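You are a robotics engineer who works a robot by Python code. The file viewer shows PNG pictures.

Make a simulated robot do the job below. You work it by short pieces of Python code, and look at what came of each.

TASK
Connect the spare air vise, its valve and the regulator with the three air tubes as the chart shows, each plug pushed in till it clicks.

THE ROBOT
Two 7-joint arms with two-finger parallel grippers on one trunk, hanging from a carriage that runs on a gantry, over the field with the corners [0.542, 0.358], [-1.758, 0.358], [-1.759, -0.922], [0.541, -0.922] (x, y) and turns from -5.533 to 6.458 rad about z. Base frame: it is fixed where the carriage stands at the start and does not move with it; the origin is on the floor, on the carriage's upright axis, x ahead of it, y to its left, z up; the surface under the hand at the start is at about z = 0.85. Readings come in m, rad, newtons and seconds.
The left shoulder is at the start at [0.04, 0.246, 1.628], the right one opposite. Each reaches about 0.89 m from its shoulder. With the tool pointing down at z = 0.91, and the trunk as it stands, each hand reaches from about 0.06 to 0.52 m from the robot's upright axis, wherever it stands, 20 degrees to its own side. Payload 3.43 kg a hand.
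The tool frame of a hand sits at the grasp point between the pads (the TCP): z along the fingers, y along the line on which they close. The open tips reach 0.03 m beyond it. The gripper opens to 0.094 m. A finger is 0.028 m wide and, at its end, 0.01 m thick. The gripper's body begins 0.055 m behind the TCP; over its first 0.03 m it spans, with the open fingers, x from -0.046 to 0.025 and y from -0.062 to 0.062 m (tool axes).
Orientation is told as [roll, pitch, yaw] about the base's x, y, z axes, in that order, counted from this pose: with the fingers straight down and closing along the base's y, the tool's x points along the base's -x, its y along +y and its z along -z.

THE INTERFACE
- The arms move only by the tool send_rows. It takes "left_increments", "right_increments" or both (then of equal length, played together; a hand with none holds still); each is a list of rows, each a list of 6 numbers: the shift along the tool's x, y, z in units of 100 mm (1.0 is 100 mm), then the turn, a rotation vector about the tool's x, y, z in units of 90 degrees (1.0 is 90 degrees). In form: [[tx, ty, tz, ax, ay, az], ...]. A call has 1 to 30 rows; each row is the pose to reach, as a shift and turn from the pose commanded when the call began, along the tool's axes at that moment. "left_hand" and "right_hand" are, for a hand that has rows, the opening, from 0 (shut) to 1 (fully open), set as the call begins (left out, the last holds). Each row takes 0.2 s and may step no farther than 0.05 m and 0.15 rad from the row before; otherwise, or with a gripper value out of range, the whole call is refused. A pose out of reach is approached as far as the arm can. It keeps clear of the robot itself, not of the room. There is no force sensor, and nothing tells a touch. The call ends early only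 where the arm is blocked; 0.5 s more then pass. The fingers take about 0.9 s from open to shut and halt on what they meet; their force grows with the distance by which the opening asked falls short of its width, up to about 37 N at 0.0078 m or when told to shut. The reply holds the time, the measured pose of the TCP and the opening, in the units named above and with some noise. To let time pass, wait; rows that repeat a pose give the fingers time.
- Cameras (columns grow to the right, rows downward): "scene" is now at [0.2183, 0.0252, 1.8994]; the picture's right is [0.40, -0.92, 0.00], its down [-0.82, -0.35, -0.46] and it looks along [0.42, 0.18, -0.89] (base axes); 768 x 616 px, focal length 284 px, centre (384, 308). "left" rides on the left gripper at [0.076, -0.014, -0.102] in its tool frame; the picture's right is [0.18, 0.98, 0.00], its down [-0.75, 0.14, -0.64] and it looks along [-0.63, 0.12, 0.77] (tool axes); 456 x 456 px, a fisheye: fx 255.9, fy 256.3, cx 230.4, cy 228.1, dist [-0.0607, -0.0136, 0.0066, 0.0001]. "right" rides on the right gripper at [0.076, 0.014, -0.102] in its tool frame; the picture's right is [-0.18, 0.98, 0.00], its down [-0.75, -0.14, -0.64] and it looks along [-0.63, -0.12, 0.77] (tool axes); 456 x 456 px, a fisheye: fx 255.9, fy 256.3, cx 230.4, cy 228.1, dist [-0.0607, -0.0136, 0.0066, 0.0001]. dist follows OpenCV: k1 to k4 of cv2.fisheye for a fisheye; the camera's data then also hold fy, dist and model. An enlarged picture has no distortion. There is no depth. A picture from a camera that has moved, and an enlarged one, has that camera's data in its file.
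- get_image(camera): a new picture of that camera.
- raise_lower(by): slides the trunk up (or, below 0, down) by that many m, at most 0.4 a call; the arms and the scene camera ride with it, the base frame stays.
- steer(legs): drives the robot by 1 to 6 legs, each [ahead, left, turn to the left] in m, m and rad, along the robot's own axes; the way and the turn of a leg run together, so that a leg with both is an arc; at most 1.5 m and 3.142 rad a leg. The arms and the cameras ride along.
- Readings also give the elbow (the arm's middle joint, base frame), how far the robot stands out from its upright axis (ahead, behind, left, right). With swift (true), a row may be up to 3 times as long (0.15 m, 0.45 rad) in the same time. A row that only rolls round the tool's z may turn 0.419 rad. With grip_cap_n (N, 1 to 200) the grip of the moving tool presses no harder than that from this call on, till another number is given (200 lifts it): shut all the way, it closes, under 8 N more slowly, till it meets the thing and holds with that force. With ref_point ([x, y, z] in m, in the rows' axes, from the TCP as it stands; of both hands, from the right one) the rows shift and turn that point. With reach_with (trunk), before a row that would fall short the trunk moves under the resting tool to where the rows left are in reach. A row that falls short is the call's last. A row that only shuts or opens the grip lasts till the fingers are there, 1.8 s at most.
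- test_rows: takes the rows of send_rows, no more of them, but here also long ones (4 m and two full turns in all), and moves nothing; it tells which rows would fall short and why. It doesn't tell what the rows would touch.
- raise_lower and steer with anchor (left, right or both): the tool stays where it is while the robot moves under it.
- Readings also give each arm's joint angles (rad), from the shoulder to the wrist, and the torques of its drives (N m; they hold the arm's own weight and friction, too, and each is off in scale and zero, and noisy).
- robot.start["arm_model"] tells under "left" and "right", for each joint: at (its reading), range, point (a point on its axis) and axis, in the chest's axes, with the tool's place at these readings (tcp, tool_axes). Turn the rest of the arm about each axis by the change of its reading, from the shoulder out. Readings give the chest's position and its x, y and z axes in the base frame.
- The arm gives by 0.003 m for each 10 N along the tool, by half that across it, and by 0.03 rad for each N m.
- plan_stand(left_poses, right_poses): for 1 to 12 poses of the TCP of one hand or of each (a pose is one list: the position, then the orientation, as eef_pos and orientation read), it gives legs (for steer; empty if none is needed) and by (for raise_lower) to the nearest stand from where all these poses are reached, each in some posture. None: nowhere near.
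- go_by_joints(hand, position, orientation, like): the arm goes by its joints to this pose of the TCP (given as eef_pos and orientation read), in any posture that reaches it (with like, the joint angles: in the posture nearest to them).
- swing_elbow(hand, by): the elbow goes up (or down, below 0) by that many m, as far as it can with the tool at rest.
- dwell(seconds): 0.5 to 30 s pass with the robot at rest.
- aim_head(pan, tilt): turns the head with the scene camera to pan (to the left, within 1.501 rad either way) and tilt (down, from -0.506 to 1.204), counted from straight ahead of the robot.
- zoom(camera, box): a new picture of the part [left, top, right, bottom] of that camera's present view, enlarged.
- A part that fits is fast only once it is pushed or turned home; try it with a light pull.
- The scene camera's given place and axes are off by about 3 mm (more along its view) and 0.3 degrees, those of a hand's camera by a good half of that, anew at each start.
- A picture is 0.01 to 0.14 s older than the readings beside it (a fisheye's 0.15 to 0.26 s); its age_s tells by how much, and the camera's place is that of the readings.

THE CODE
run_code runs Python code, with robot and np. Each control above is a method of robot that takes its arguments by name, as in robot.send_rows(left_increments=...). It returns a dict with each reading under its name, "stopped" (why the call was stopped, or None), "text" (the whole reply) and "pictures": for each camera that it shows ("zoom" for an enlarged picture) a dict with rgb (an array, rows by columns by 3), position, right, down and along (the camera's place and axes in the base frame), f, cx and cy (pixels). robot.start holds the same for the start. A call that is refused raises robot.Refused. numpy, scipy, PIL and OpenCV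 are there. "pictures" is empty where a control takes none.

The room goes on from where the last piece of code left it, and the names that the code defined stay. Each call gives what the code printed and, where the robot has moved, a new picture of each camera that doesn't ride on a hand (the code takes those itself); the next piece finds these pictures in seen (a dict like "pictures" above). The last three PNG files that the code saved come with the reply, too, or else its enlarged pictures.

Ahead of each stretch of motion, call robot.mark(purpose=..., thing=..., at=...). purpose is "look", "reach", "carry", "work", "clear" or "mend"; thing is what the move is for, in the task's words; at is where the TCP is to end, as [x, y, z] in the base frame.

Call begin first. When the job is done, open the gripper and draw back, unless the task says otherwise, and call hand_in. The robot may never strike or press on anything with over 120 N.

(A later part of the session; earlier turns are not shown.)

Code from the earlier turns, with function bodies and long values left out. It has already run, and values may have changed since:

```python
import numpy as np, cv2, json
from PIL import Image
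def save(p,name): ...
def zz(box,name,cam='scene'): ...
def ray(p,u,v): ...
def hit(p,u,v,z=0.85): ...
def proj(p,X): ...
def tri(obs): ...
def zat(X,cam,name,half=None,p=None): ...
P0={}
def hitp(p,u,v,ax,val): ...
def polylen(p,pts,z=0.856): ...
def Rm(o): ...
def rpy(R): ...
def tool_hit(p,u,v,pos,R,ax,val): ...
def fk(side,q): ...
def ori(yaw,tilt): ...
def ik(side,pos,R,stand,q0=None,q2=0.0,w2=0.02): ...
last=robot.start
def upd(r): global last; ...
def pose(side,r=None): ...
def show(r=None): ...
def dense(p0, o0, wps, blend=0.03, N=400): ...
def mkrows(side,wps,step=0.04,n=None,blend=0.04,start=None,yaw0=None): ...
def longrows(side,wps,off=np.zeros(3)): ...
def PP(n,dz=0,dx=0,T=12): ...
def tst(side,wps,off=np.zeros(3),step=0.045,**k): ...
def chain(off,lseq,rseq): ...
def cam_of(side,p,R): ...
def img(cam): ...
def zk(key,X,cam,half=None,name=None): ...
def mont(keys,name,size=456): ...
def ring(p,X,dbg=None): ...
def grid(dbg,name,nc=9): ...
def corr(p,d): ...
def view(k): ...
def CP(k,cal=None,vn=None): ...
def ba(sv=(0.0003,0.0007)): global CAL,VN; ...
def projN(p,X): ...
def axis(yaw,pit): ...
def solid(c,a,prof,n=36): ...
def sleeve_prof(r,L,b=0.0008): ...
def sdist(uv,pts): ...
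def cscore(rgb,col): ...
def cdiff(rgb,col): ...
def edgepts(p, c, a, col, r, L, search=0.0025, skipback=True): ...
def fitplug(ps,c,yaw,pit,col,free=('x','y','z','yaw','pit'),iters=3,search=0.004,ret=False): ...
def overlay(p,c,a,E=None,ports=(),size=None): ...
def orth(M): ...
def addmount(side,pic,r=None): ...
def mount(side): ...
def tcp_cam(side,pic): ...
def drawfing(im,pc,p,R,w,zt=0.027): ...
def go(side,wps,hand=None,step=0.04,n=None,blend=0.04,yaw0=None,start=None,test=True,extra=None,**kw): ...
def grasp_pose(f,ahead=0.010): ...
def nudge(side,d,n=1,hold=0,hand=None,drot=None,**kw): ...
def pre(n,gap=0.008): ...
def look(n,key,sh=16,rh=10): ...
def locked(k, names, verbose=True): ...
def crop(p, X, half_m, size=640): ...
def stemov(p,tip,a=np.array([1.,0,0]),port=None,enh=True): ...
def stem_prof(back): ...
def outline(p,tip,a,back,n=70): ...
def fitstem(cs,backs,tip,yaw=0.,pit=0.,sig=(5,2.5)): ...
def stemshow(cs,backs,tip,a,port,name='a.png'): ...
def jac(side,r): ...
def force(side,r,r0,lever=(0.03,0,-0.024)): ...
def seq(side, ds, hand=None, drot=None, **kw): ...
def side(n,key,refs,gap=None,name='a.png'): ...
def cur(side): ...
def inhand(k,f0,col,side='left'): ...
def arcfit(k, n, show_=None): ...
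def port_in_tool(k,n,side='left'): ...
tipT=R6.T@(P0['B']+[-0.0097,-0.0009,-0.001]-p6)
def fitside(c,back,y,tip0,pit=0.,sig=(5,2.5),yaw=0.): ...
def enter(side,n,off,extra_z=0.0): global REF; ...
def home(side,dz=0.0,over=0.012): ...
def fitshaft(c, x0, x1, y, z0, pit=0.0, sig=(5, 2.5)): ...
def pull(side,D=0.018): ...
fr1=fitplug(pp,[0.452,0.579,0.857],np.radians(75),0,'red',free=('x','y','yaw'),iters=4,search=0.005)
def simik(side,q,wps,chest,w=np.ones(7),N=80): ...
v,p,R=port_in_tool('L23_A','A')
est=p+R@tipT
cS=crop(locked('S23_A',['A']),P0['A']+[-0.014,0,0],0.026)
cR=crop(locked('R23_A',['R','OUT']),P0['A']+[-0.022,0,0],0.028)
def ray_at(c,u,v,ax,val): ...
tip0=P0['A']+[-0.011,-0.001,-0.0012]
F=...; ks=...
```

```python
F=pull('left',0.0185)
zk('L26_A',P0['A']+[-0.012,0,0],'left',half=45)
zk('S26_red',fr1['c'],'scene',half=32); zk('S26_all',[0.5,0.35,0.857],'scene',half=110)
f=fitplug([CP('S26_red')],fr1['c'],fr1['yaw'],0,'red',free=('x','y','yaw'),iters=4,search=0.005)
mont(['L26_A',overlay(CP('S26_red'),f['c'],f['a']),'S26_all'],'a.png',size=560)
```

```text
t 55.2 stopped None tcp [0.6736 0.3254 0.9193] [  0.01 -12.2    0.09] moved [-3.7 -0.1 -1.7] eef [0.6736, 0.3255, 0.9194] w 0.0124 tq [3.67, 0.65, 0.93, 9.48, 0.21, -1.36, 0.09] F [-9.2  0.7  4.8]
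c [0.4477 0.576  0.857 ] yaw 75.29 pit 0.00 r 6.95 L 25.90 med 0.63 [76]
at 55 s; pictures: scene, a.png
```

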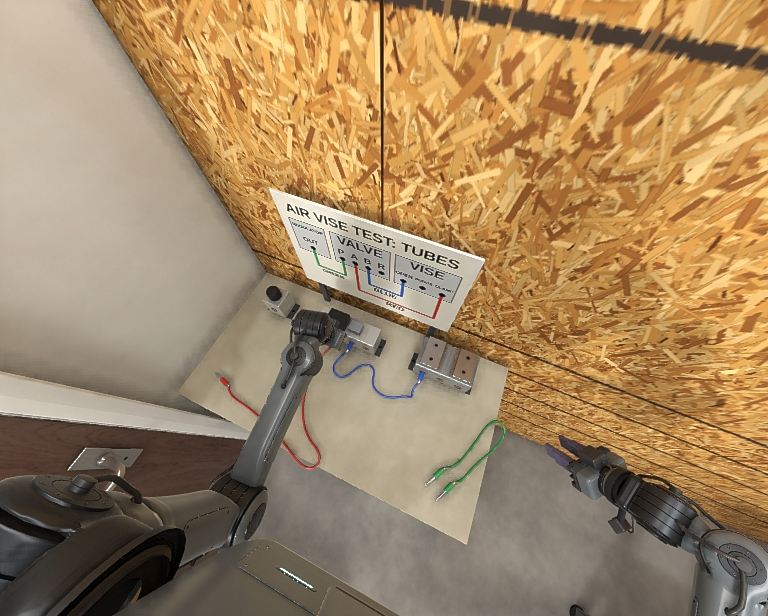

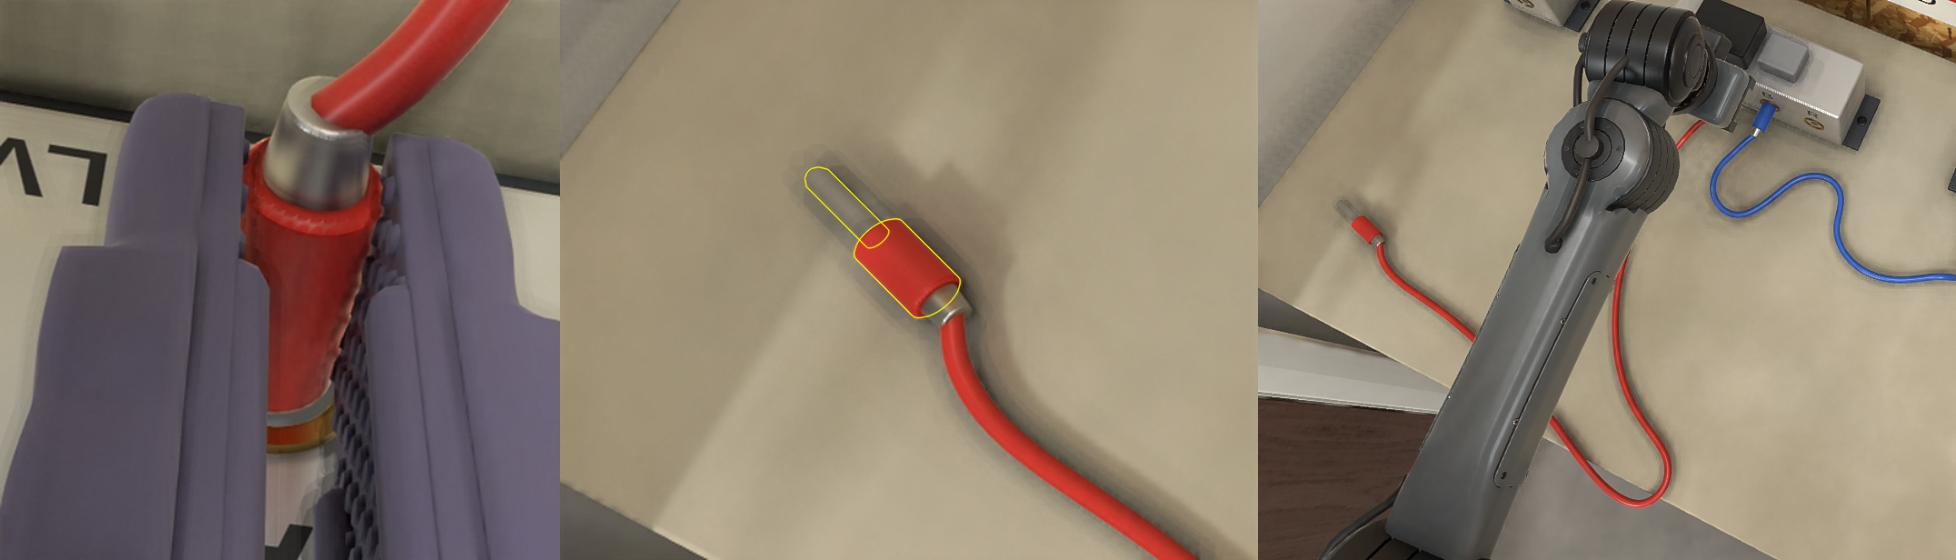

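```python
def endcrop(k,n):
    p=CP(k); return crop(p,P0[n]+[-0.004,0,0],0.02,size=480)['rgb']
Image.fromarray(np.vstack([np.hstack([endcrop(k,n) for k,n in row]) for row in ([('L12_B','B'),('L20_OPEN','OPEN'),('L25_A','A')],[('L13_B','B'),('L21_OPEN','OPEN'),('L26_A','A')])])).save('a.png')
def seat(k,n,refs,col):
    c=locked(k,refs); f=fitplug([c],P0[n]+[-0.012,0,0],0,0,col,free=('x','y'),iters=3,search=0.003)
    print(n,'sleeve centre from ring mm',((f['c']-P0[n])*1e3).round(2))
    cc=crop(c,P0[n]+[-0.014,0,0],0.026); return overlay(cc,f['c'],f['a'],ports=[P0[n]])
mont([seat('S15_B','B',['A','R'],'blue'),seat('S22_OPEN','OPEN',['PURGE'],'blue')],'b.png',size=640)
```

```text
S15_B aim [ 0.19 -0.4   0.09] res [ 0.61  0.22 -0.62 -0.22  0.04]
c [0.683  0.2792 0.8959] yaw 0.00 pit 0.00 r 6.95 L 25.90 med 0.83 [83]
B sleeve centre from ring mm [-12.51  -0.24   0.  ]
S22_OPEN aim [ 0.34 -0.38 -0.  ] res [ 0.  0. -0.]
c [0.6831 0.054  0.8966] yaw 0.00 pit 0.00 r 6.95 L 25.90 med 0.97 [82]
OPEN sleeve centre from ring mm [-12.43  -0.15   0.  ]
at 55 s; pictures: a.png, b.png
```

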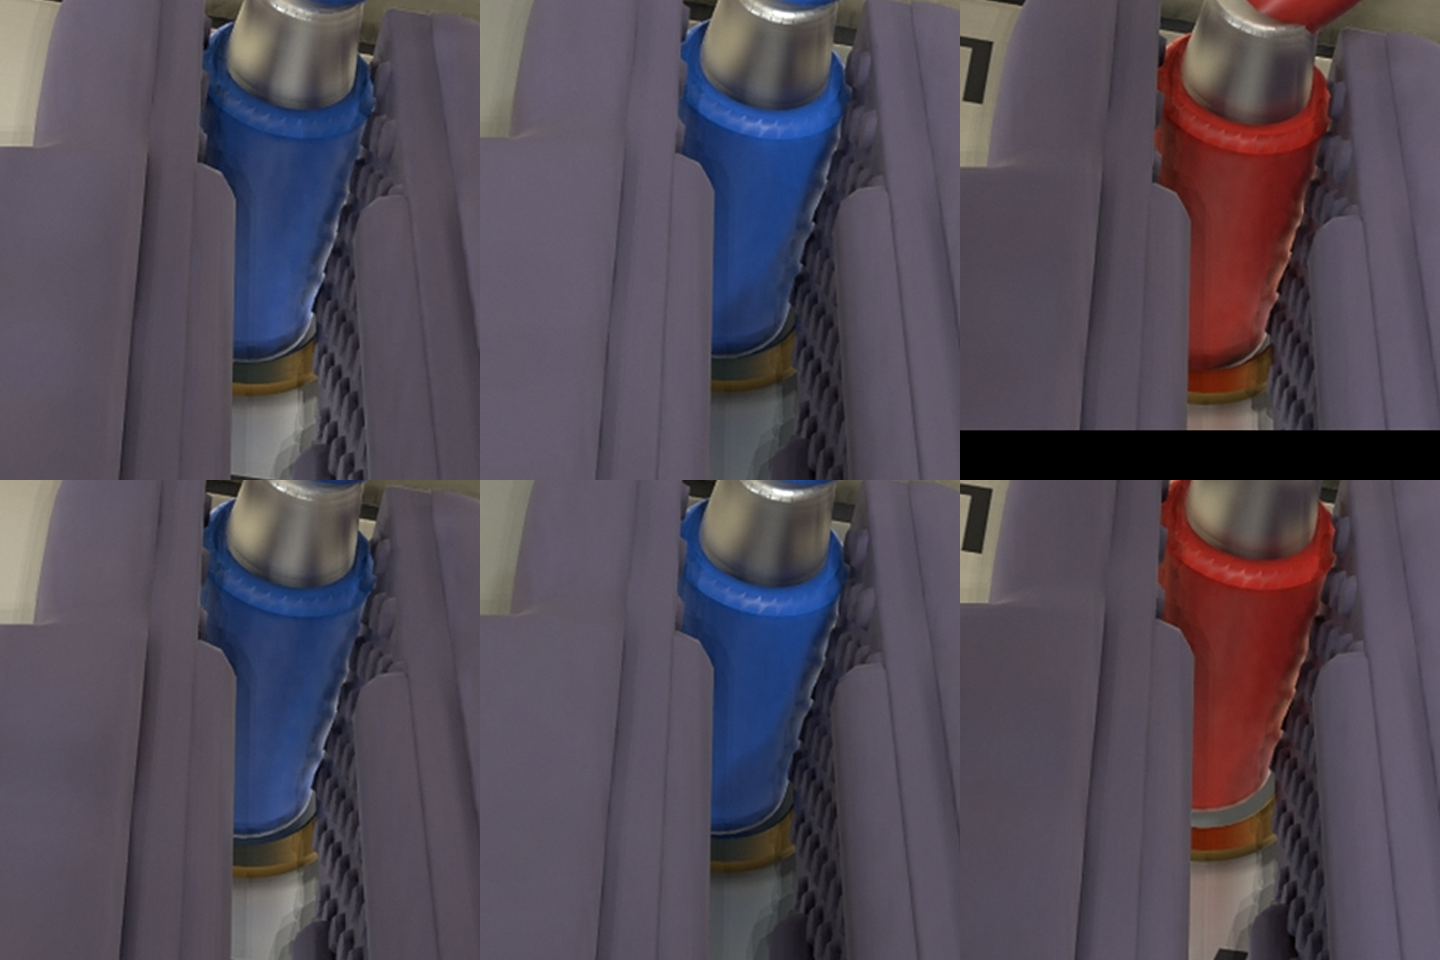

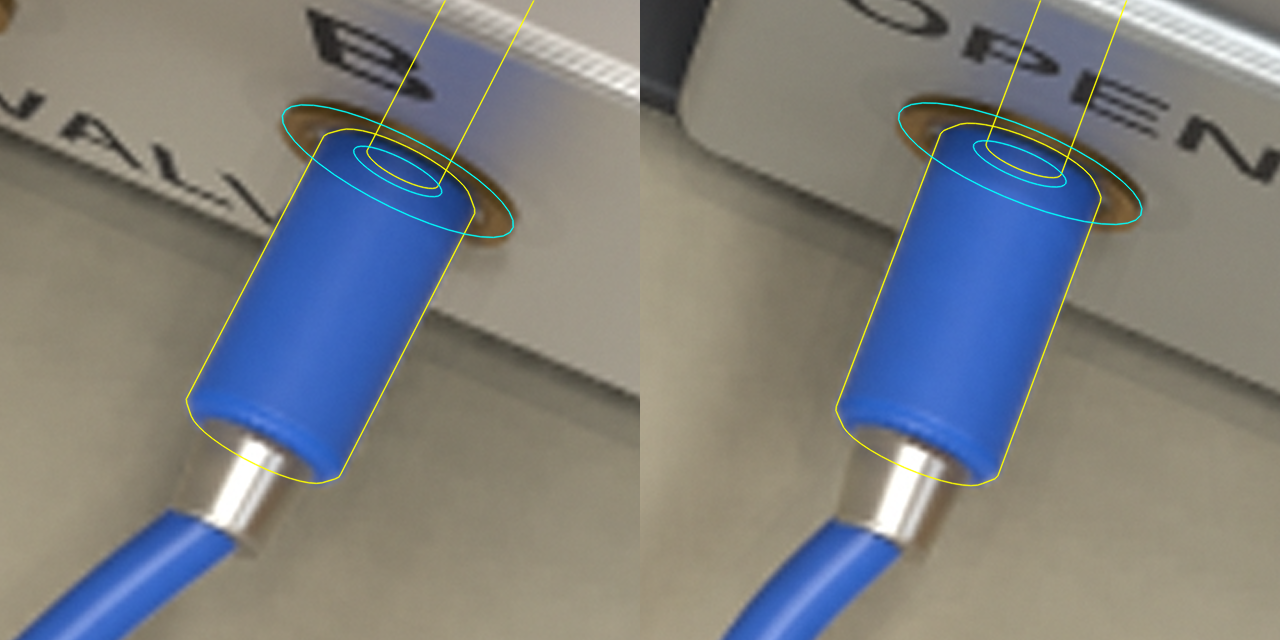

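```python
p,R=cur('left')
robot.mark(purpose='mend',thing='red tube plug: draw it clear of port A and press it home again',at=[0.677,0.3254,0.9205])
seq('left',[[-0.005,0,0],[-0.013,0,0],[-0.021,0,0],[-0.028,0,0],[-0.032,0,0]])
ks=look('A','27',sh=24,rh=14)
v,p,R=port_in_tool('L27_A','A'); est=p+R@tipT; print('own cam est',(est-P0['A'])*1e3)
cS=crop(locked('S27_A',['A']),P0['A']+[-0.014,0,0],0.026); cR=crop(locked('R27_A',['OUT']),P0['A']+[-0.022,0,0],0.028)
tip0=P0['A']+[-0.007,0,0]
mont([stemov(cS,tip0,port=P0['A']),overlay(dict(cR,rgb=stemov(cR,tip0,port=P0['A'])),None,None,ports=[P0['P']])],'a.png',size=800)
```

```text
t 56.5 stopped None tcp [0.6378 0.328  0.9196] [  0.08 -11.75   0.21] moved [-35.8   2.5   0.2] eef [0.6383, 0.3275, 0.9204] w 0.0124 tq [5.02, -0.13, -0.03, 9.22, -0.07, 0.1, 0.06] F [-0.3 -0.3 -0.3]
L27_A arc shift [0.83 0.18] med 0.27 70
own cam est [-6.5725  1.2733  1.0971]
S27_A aim [ 0.07 -0.23 -0.  ] res [ 0. -0. -0.]
R27_A aim [ 0.8   1.83 -0.  ] res [ 0.  0. -0.]
at 57 s; pictures: scene, a.png
```

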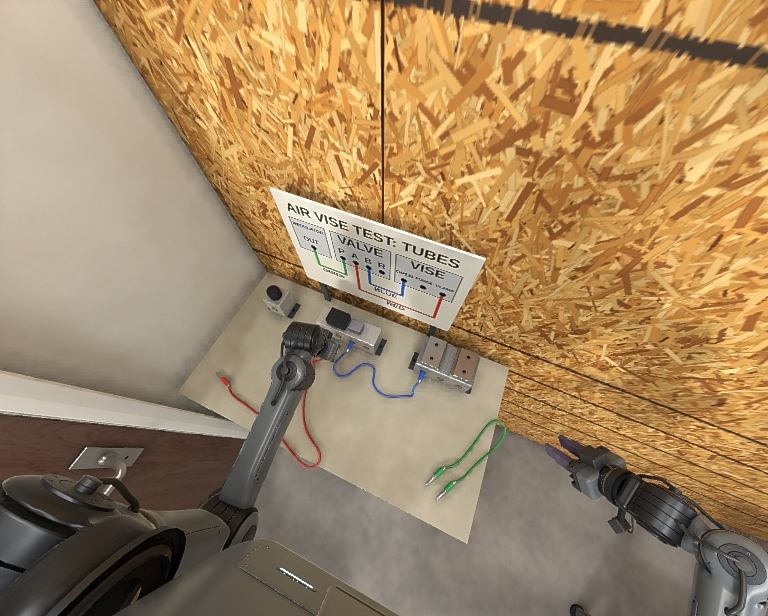

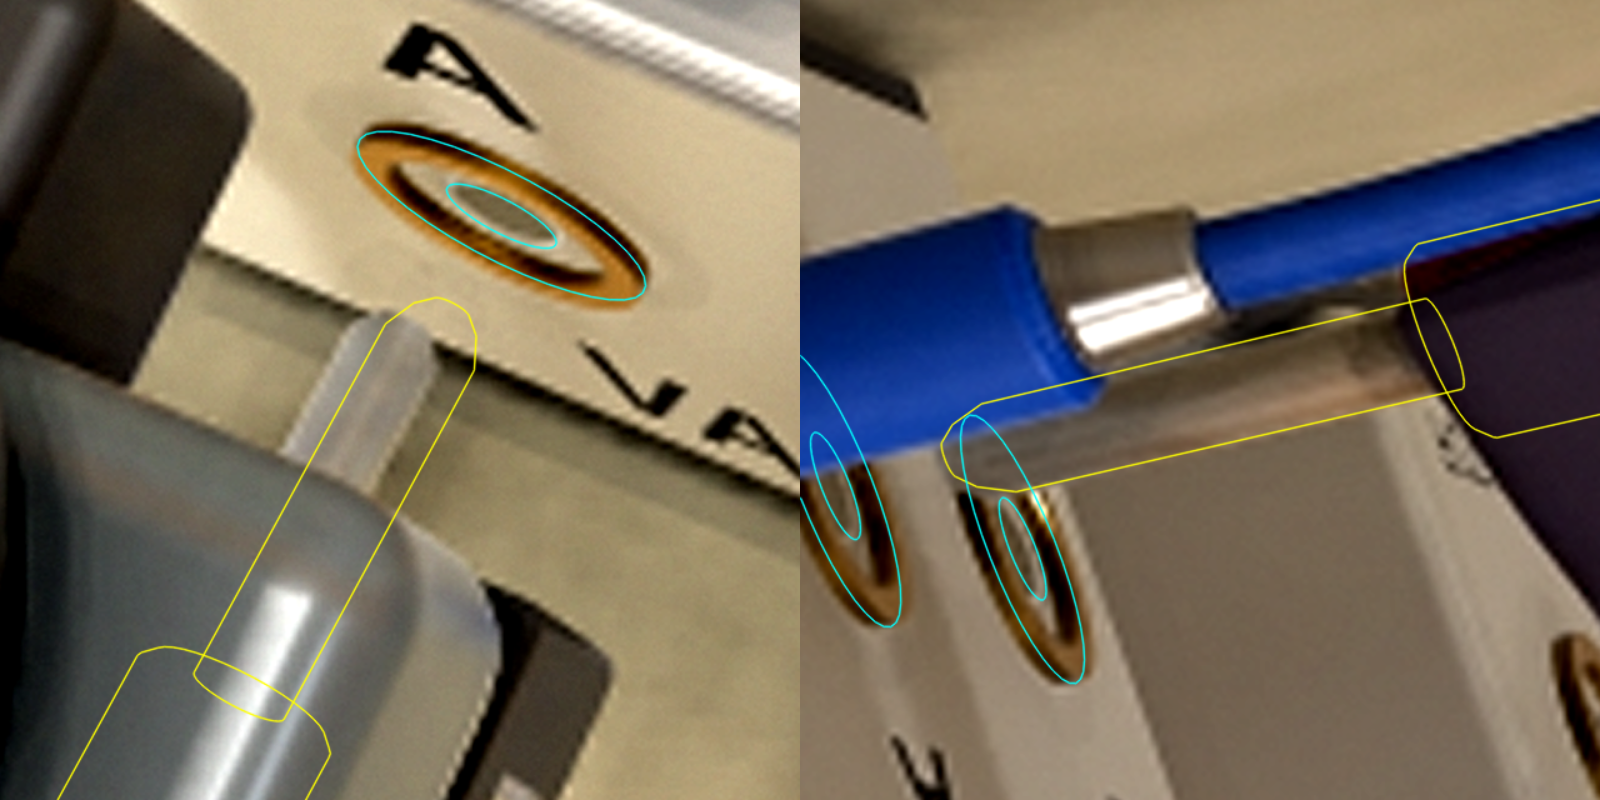

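```python
seq('left',[[0.002,-0.0016,0.0003],[0.004,-0.0016,0.0003],[0.005,-0.0016,0.0003]])
ks=look('A','28',sh=24,rh=14)
v,p,R=port_in_tool('L28_A','A'); est=p+R@tipT; print('own cam est',(est-P0['A'])*1e3)
cS=crop(locked('S28_A',['A']),P0['A']+[-0.014,0,0],0.026); cR=crop(locked('R28_A',['OUT']),P0['A']+[-0.022,0,0],0.028)
tip0=P0['A']+[-0.002,0,0]
mont([stemov(cS,tip0,port=P0['A']),overlay(dict(cR,rgb=stemov(cR,tip0,port=P0['A'])),None,None,ports=[P0['P']])],'a.png',size=800)
```

```text
t 57.4 stopped None tcp [0.6423 0.3251 0.9201] [  0.18 -11.7    0.25] moved [ 4.2 -2.6  0.1] eef [0.6417, 0.3255, 0.9195] w 0.0124 tq [5.4, -0.22, -0.16, 8.97, -0.04, 0.08, 0.06] F [-0.2 -0.4 -0.8]
L28_A arc shift [-0.27  2.85] med 0.33 94
own cam est [-2.0932 -0.3561 -1.079 ]
S28_A aim [ 0.03 -0.22 -0.  ] res [-0.  0. -0.]
R28_A aim [2.43 1.85 0.  ] res [ 0. -0.  0.]
at 57 s; pictures: scene, a.png
```

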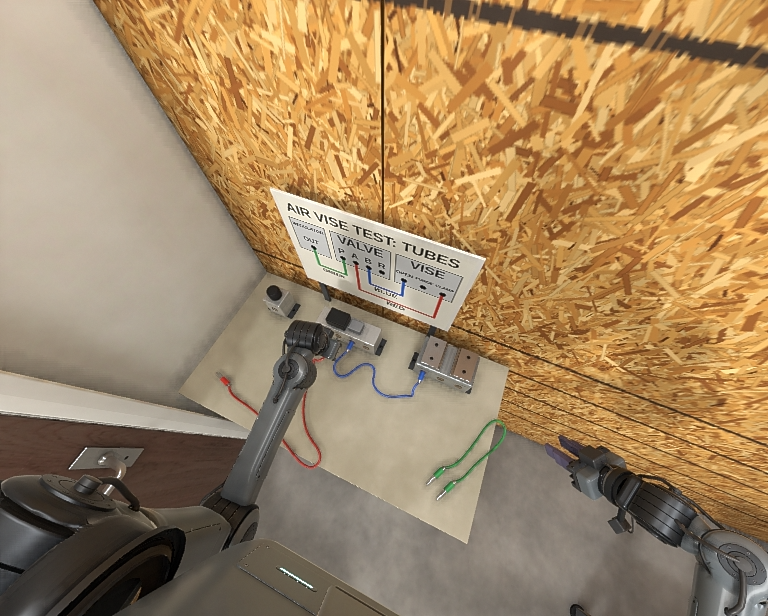

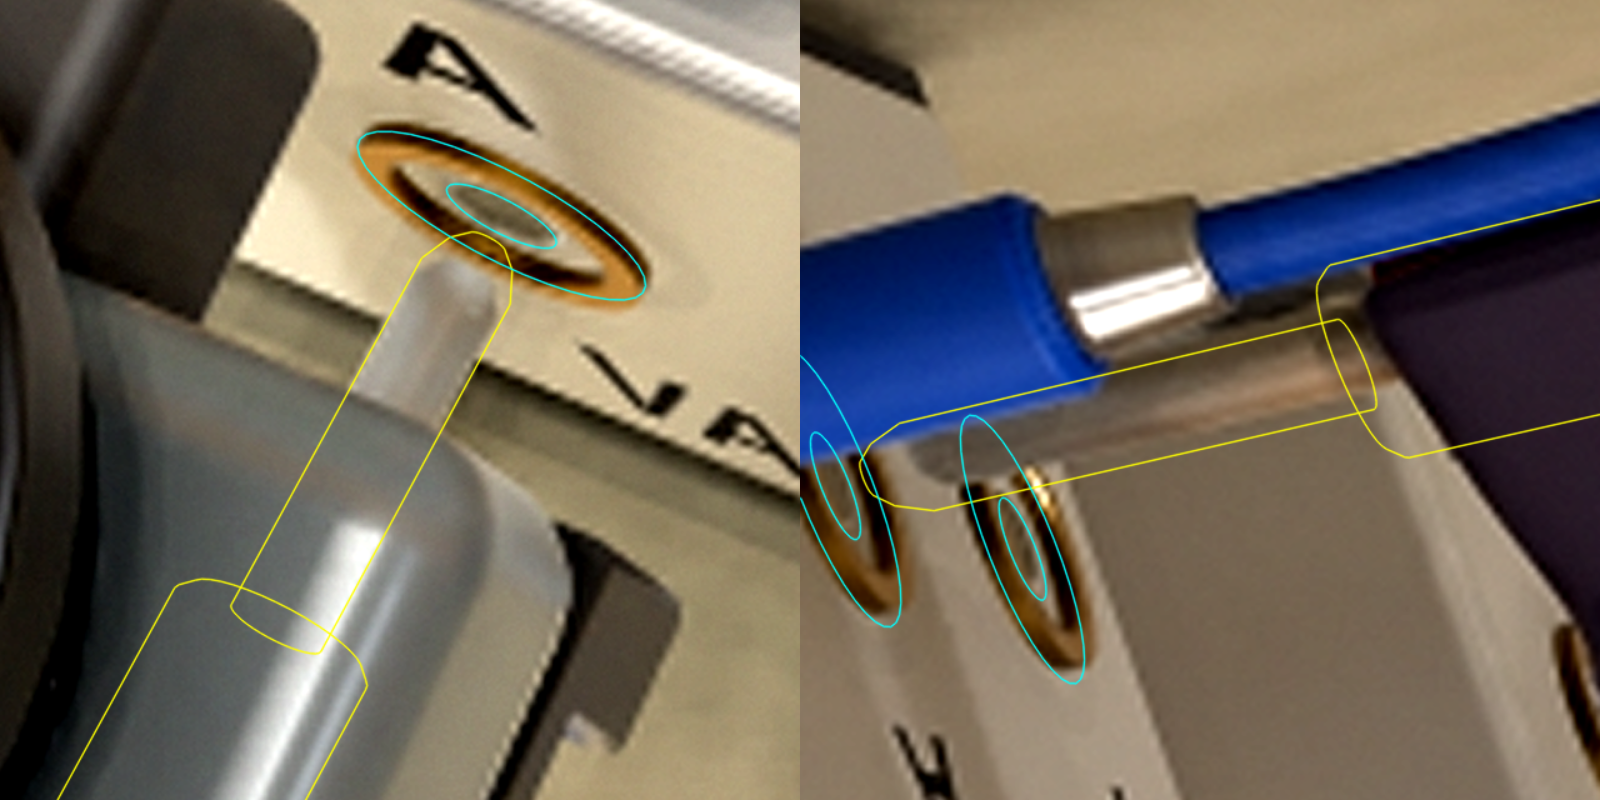

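```python
REF=last
robot.mark(purpose='mend',thing='press the red plug home in port A again',at=[0.677,0.3254,0.9205])
r=seq('left',[[0.003,0,0.0006],[0.007,0,0.0006],[0.011,0,0.0006]])
if force('left',r,REF)[0]<4:
    F=home('left',0.0,over=0.017)
zk('L29_A',P0['A']+[-0.012,0,0],'left',half=45); zk('R29_A',P0['A']+[-0.012,0,0],'right',half=14)
mont([endcrop('L29_A','A'),'R29_A'],'a.png',size=600)
```

```text
t 58.4 stopped None tcp [0.6518 0.3241 0.9214] [  0.07 -11.22   0.3 ] moved [ 9.8 -1.3  1.6] eef [0.6515, 0.3255, 0.9203] w 0.0124 tq [7.37, 0.24, -0.77, 10.98, -0.11, 0.8, 0.08] F [ 2.4 -0.3  3.3]
t 60.1 stopped None tcp [0.6773 0.3257 0.9205] [-0.02 -9.94  0.15] moved [25.6  0.9 -0.4] eef [0.6769, 0.325, 0.9217] w 0.0124 tq [15.85, 0.95, -0.97, 11.75, -0.33, 5.76, 0.12] F [29.1  1.7 -7.5]
at 60 s; pictures: scene, a.png
```

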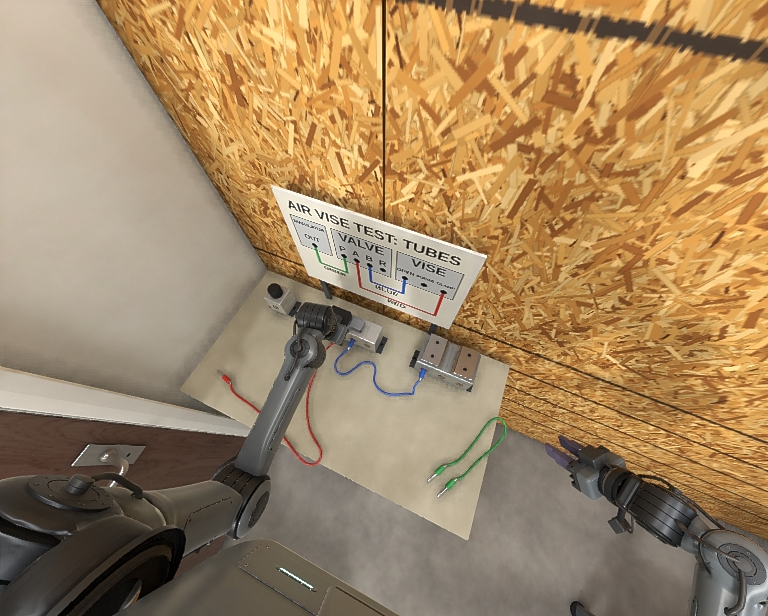

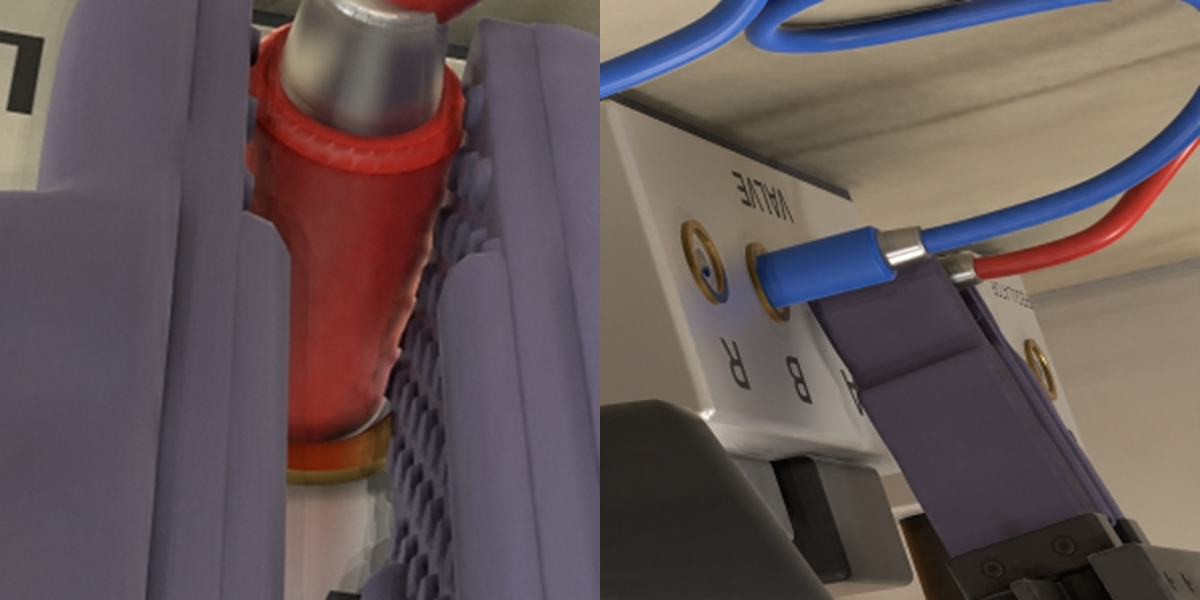

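```python
robot.mark(purpose='work',thing='light pull on the red plug in port A',at=[0.676,0.3254,0.9205])
def pull(side,D=0.025):
    r=seq(side,[[-f*D,0,0] for f in(0.32,0.64,0.84,0.96,1,1)]); return force(side,r,REF)
F=pull('left',0.0255)
zk('L30_A',P0['A']+[-0.012,0,0],'left',half=45)
mont([endcrop('L29_A','A'),endcrop('L30_A','A')],'a.png',size=600)
```

```text
t 61.4 stopped None tcp [0.6728 0.3247 0.9199] [  0.17 -11.62   0.36] moved [-4.3 -0.7 -1.2] eef [0.6743, 0.326, 0.9197] w 0.0124 tq [5.45, -0.07, -0.77, 11.65, -0.07, -1.26, 0.08] F [-9.7 -1.5 10.9]
at 61 s; pictures: scene, a.png
```

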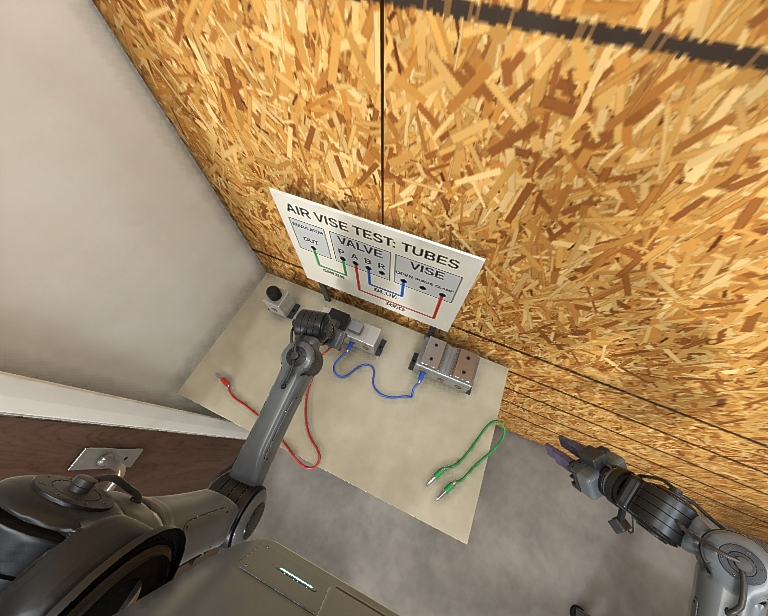

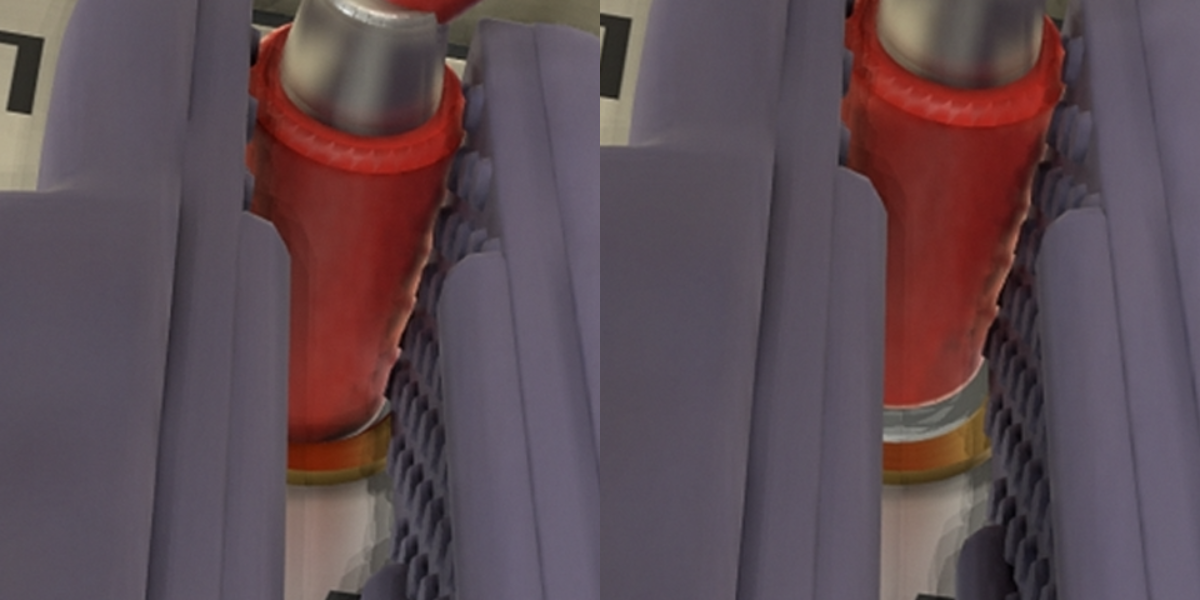

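```python
zk('R30_A',P0['A']+[-0.012,0,0],'right',half=14)
def lockB(k):
    # lock on ring R's outer hull and valve's corner is not needed: only differences between A and B are used
    return CP(k)
out=[]
for k in('R25_A','R29_A','R30_A'):
    p=locked(k,['OUT'] if k=='R29_A' else ['R'],False); c=crop(p,(P0['A']+P0['B'])/2+[-0.030,0,0],0.016,size=640); im=stemov(c,None).copy()
    for n in'AB':
        for s,r_ in((-0.0255,0.0052),(-0.0335,0.0042)):
            uv=projN(c,solid(P0[n]+[s,0,0],np.array([1.,0,0]),[(0,r_)])); cv2.polylines(im,[(uv*16).round().astype(np.int32)],True,(0,255,0),1,cv2.LINE_AA,4)
    out.append(im)
mont(out,'a.png',size=640)
def big(k,n): return crop(CP(k),P0[n]+[0,0,0.007],0.007,size=400)['rgb']
Image.fromarray(np.vstack([np.hstack([big(k,n) for k,n in row]) for row in ([('L12_B','B'),('L20_OPEN','OPEN'),('L25_A','A'),('L29_A','A')],[('L13_B','B'),('L21_OPEN','OPEN'),('L26_A','A'),('L30_A','A')])])).save('b.png')
```

```text
at 61 s; pictures: a.png, b.png
```

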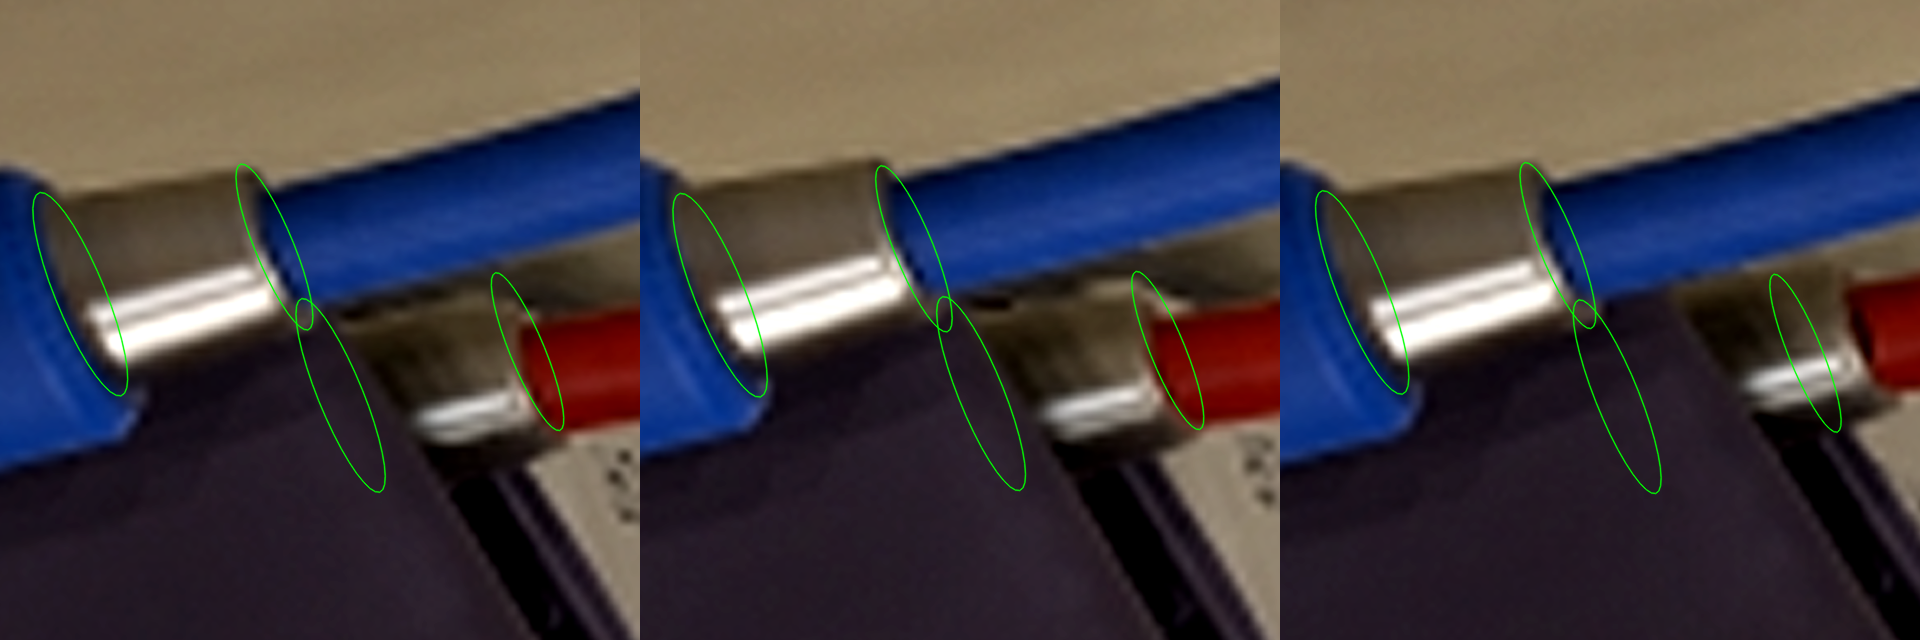

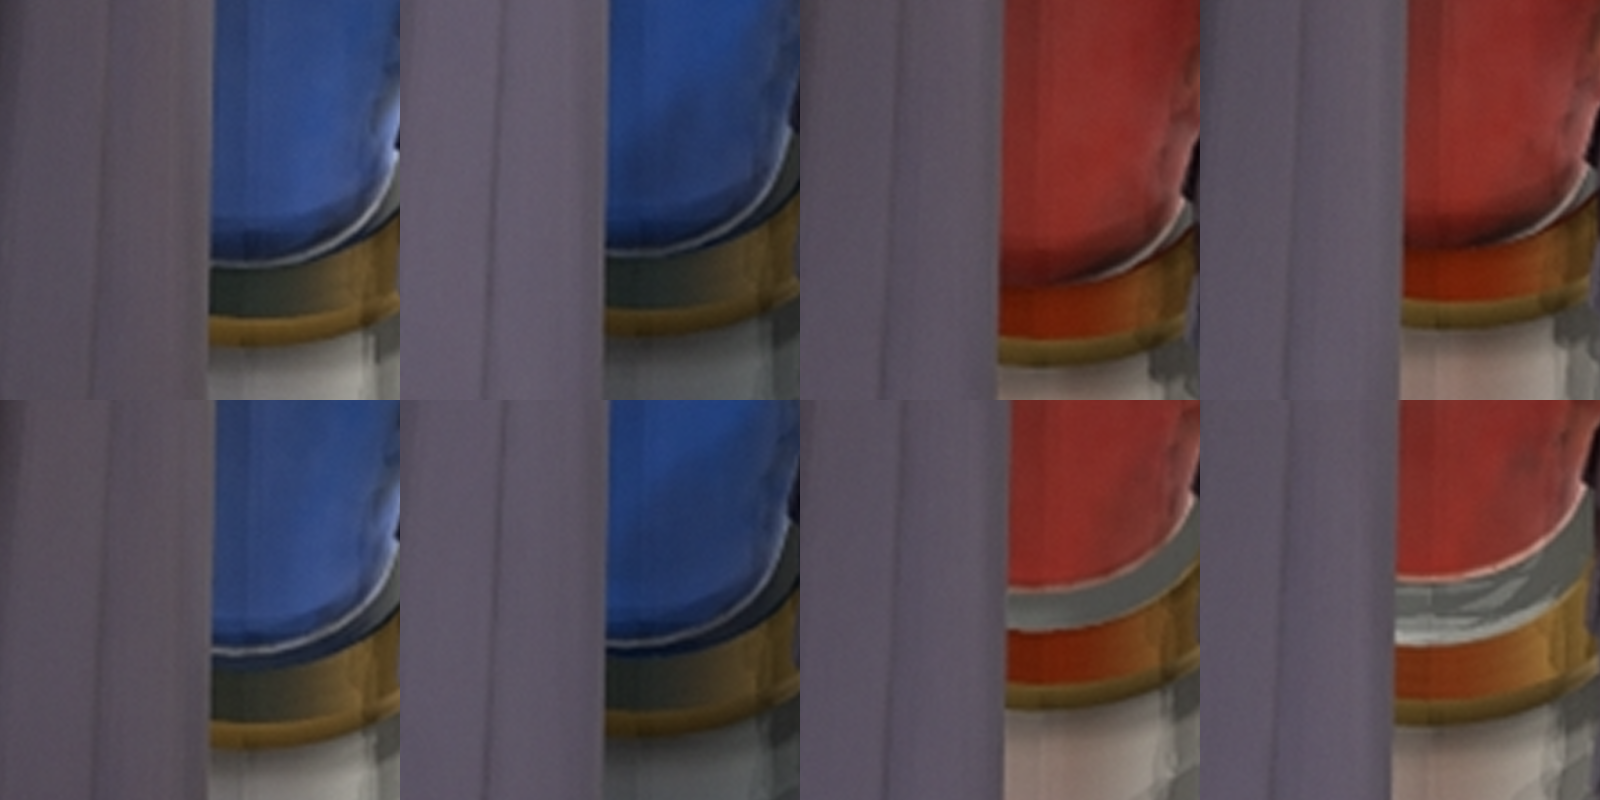

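```python
robot.mark(purpose='mend',thing='red tube plug: draw it clear of port A and line it up again',at=[0.636,0.3254,0.920])
seq('left',[[-0.006,0,0],[-0.016,0,-0.0003],[-0.028,0,-0.0005],[-0.040,0,-0.0006],[-0.047,0,-0.0006],[-0.044,0,-0.0006],[-0.038,0,-0.0006],[-0.034,0,-0.0006],[-0.033,0,-0.0006]])
ks=look('A','31',sh=24,rh=14)
v,p,R=port_in_tool('L31_A','A'); est=p+R@tipT; print('own cam est',(est-P0['A'])*1e3)
cS=crop(locked('S31_A',['A']),P0['A']+[-0.014,0,0],0.026); cR=crop(locked('R31_A',['OUT']),P0['A']+[-0.022,0,0],0.028)
tip0=P0['A']+[-0.010,0,0]
mont([stemov(cS,tip0,port=P0['A']),overlay(dict(cR,rgb=stemov(cR,tip0,port=P0['A'])),None,None,ports=[P0['P']])],'a.png',size=800)
```

```text
t 63.8 stopped None tcp [0.6347 0.3251 0.9198] [  0.1  -11.78   0.24] moved [-38.9  -0.3   0. ] eef [0.6359, 0.3251, 0.9197] w 0.0124 tq [4.57, -0.05, -0.25, 9.39, 0.0, 0.13, 0.07] F [-0.2  0.2  0.6]
L31_A arc shift [-0.01  1.05] med 0.29 86
own cam est [-9.6784 -0.76    0.4975]
S31_A aim [ 0.12 -0.19  0.  ] res [-0.  0.  0.]
R31_A aim [-0.41  1.82 -0.  ] res [-0.  0. -0.]
at 64 s; pictures: scene, a.png
```

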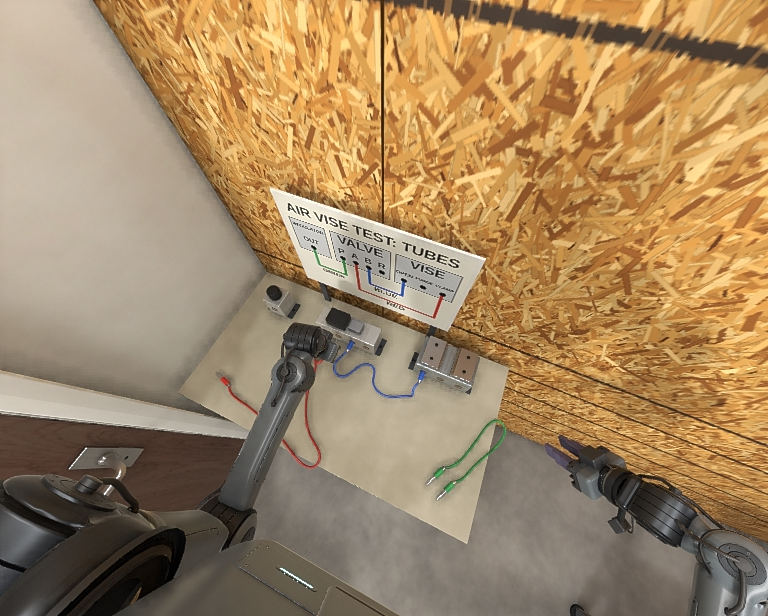

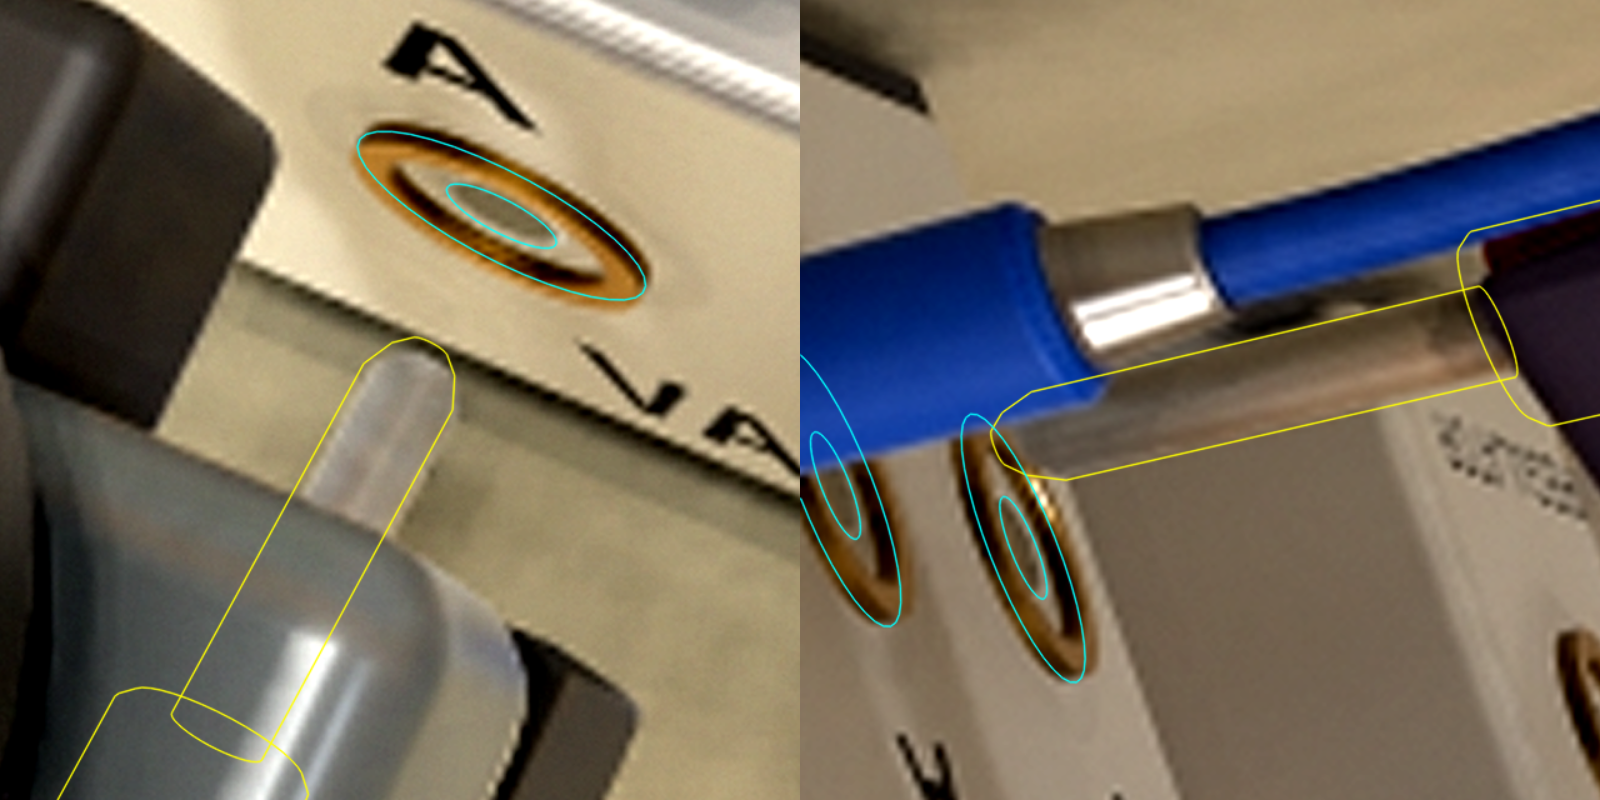

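```python
F=enter('left','A',np.array([-0.0108,-0.0006,-0.0002]))
assert F[0]<4
seq('left',[[0.005,0,0],[0.012,0,0],[0.019,0,0],[0.024,0,0]])
ims=[]
for i in range(9):
    r=seq('left',[[0.0013,0,0]])
    zk('L32_A',P0['A']+[-0.012,0,0],'left',half=38); im=big('L32_A','A'); F=force('left',r,REF)
    cv2.putText(im,'%d %.1f'%(i,F[0]),(5,25),0,0.8,(255,255,0),2); ims.append(im)
    if F[0]>19: break
grid(ims,'a.png',nc=5)
```

```text
t 65.1 stopped None tcp [0.6531 0.3252 0.9199] [  0.11 -11.67   0.16] moved [17.8  0.2  0.2] eef [0.652, 0.3256, 0.9205] w 0.0124 tq [5.58, -0.18, -0.07, 9.36, -0.07, 0.22, 0.06] F [ 0.6 -0.1  0. ]
t 66.4 stopped None tcp [0.6723 0.3257 0.9214] [ -0.03 -11.35   0.13] moved [19.8  0.3  1.1] eef [0.6725, 0.3256, 0.9209] w 0.0124 tq [9.03, 0.77, -0.25, 8.83, 0.0, 1.85, 0.14] F [10.   1.3 -5. ]
t 66.9 stopped None tcp [0.6747 0.3261 0.9195] [  0.01 -11.28   0.11] moved [ 2.3  0.4 -1.7] eef [0.6748, 0.3264, 0.9195] w 0.0124 tq [9.17, 0.79, -0.2, 9.12, -0.02, 1.85, 0.17] F [ 9.7  1.3 -4.3]
t 67.3 stopped None tcp [0.6751 0.3261 0.9195] [  0.04 -11.28   0.14] moved [ 0.4 -0.2 -0. ] eef [0.6752, 0.3264, 0.9195] w 0.0124 tq [9.08, 1.07, -0.24, 9.04, 0.02, 1.84, 0.11] F [ 9.7  1.4 -4.4]
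t 67.8 stopped None tcp [0.6773 0.3265 0.9212] [ -0.04 -11.04   0.21] moved [2.2 0.3 1.7] eef [0.6765, 0.326, 0.9209] w 0.0124 tq [9.83, 0.9, -0.45, 9.93, -0.04, 1.93, 0.11] F [ 9.5  0.9 -2.3]
t 68.2 stopped None tcp [0.6768 0.3261 0.9221] [  0.09 -10.99   0.15] moved [-0.1 -0.2  1. ] eef [0.6763, 0.3257, 0.921] w 0.0124 tq [9.79, 0.78, -0.02, 10.06, -0.02, 2.01, 0.11] F [ 9.7  1.4 -2.2]
t 68.7 stopped None tcp [0.6768 0.326  0.922 ] [  0.11 -10.98   0.17] moved [0.2 0.1 0.5] eef [0.6763, 0.3257, 0.921] w 0.0124 tq [9.56, 0.69, -0.66, 9.64, -0.08, 2.53, 0.14] F [13.1  1.  -5.1]
t 69.2 stopped None tcp [0.6769 0.326  0.922 ] [  0.14 -10.89   0.14] moved [0.3 0.2 0.4] eef [0.6764, 0.3257, 0.921] w 0.0124 tq [10.9, 0.59, -0.41, 10.12, -0.06, 2.73, 0.11] F [13.8  1.2 -4. ]
t 69.8 stopped None tcp [0.676  0.3253 0.9206] [  0.06 -10.9    0.15] moved [-0.6 -0.5 -0.9] eef [0.6765, 0.3258, 0.9211] w 0.0124 tq [11.88, 0.72, 0.16, 9.99, -0.12, 3.3, 0.1] F [16.9  1.9 -5.7]
t 70.3 stopped None tcp [0.6761 0.3253 0.9206] [  0.06 -10.8    0.15] moved [-0.2 -0.2 -0.2] eef [0.6765, 0.3258, 0.9211] w 0.0124 tq [12.52, 1.08, -0.23, 9.98, -0.17, 3.73, 0.1] F [19.4  1.7 -6.9]
at 70 s; pictures: scene, a.png
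```

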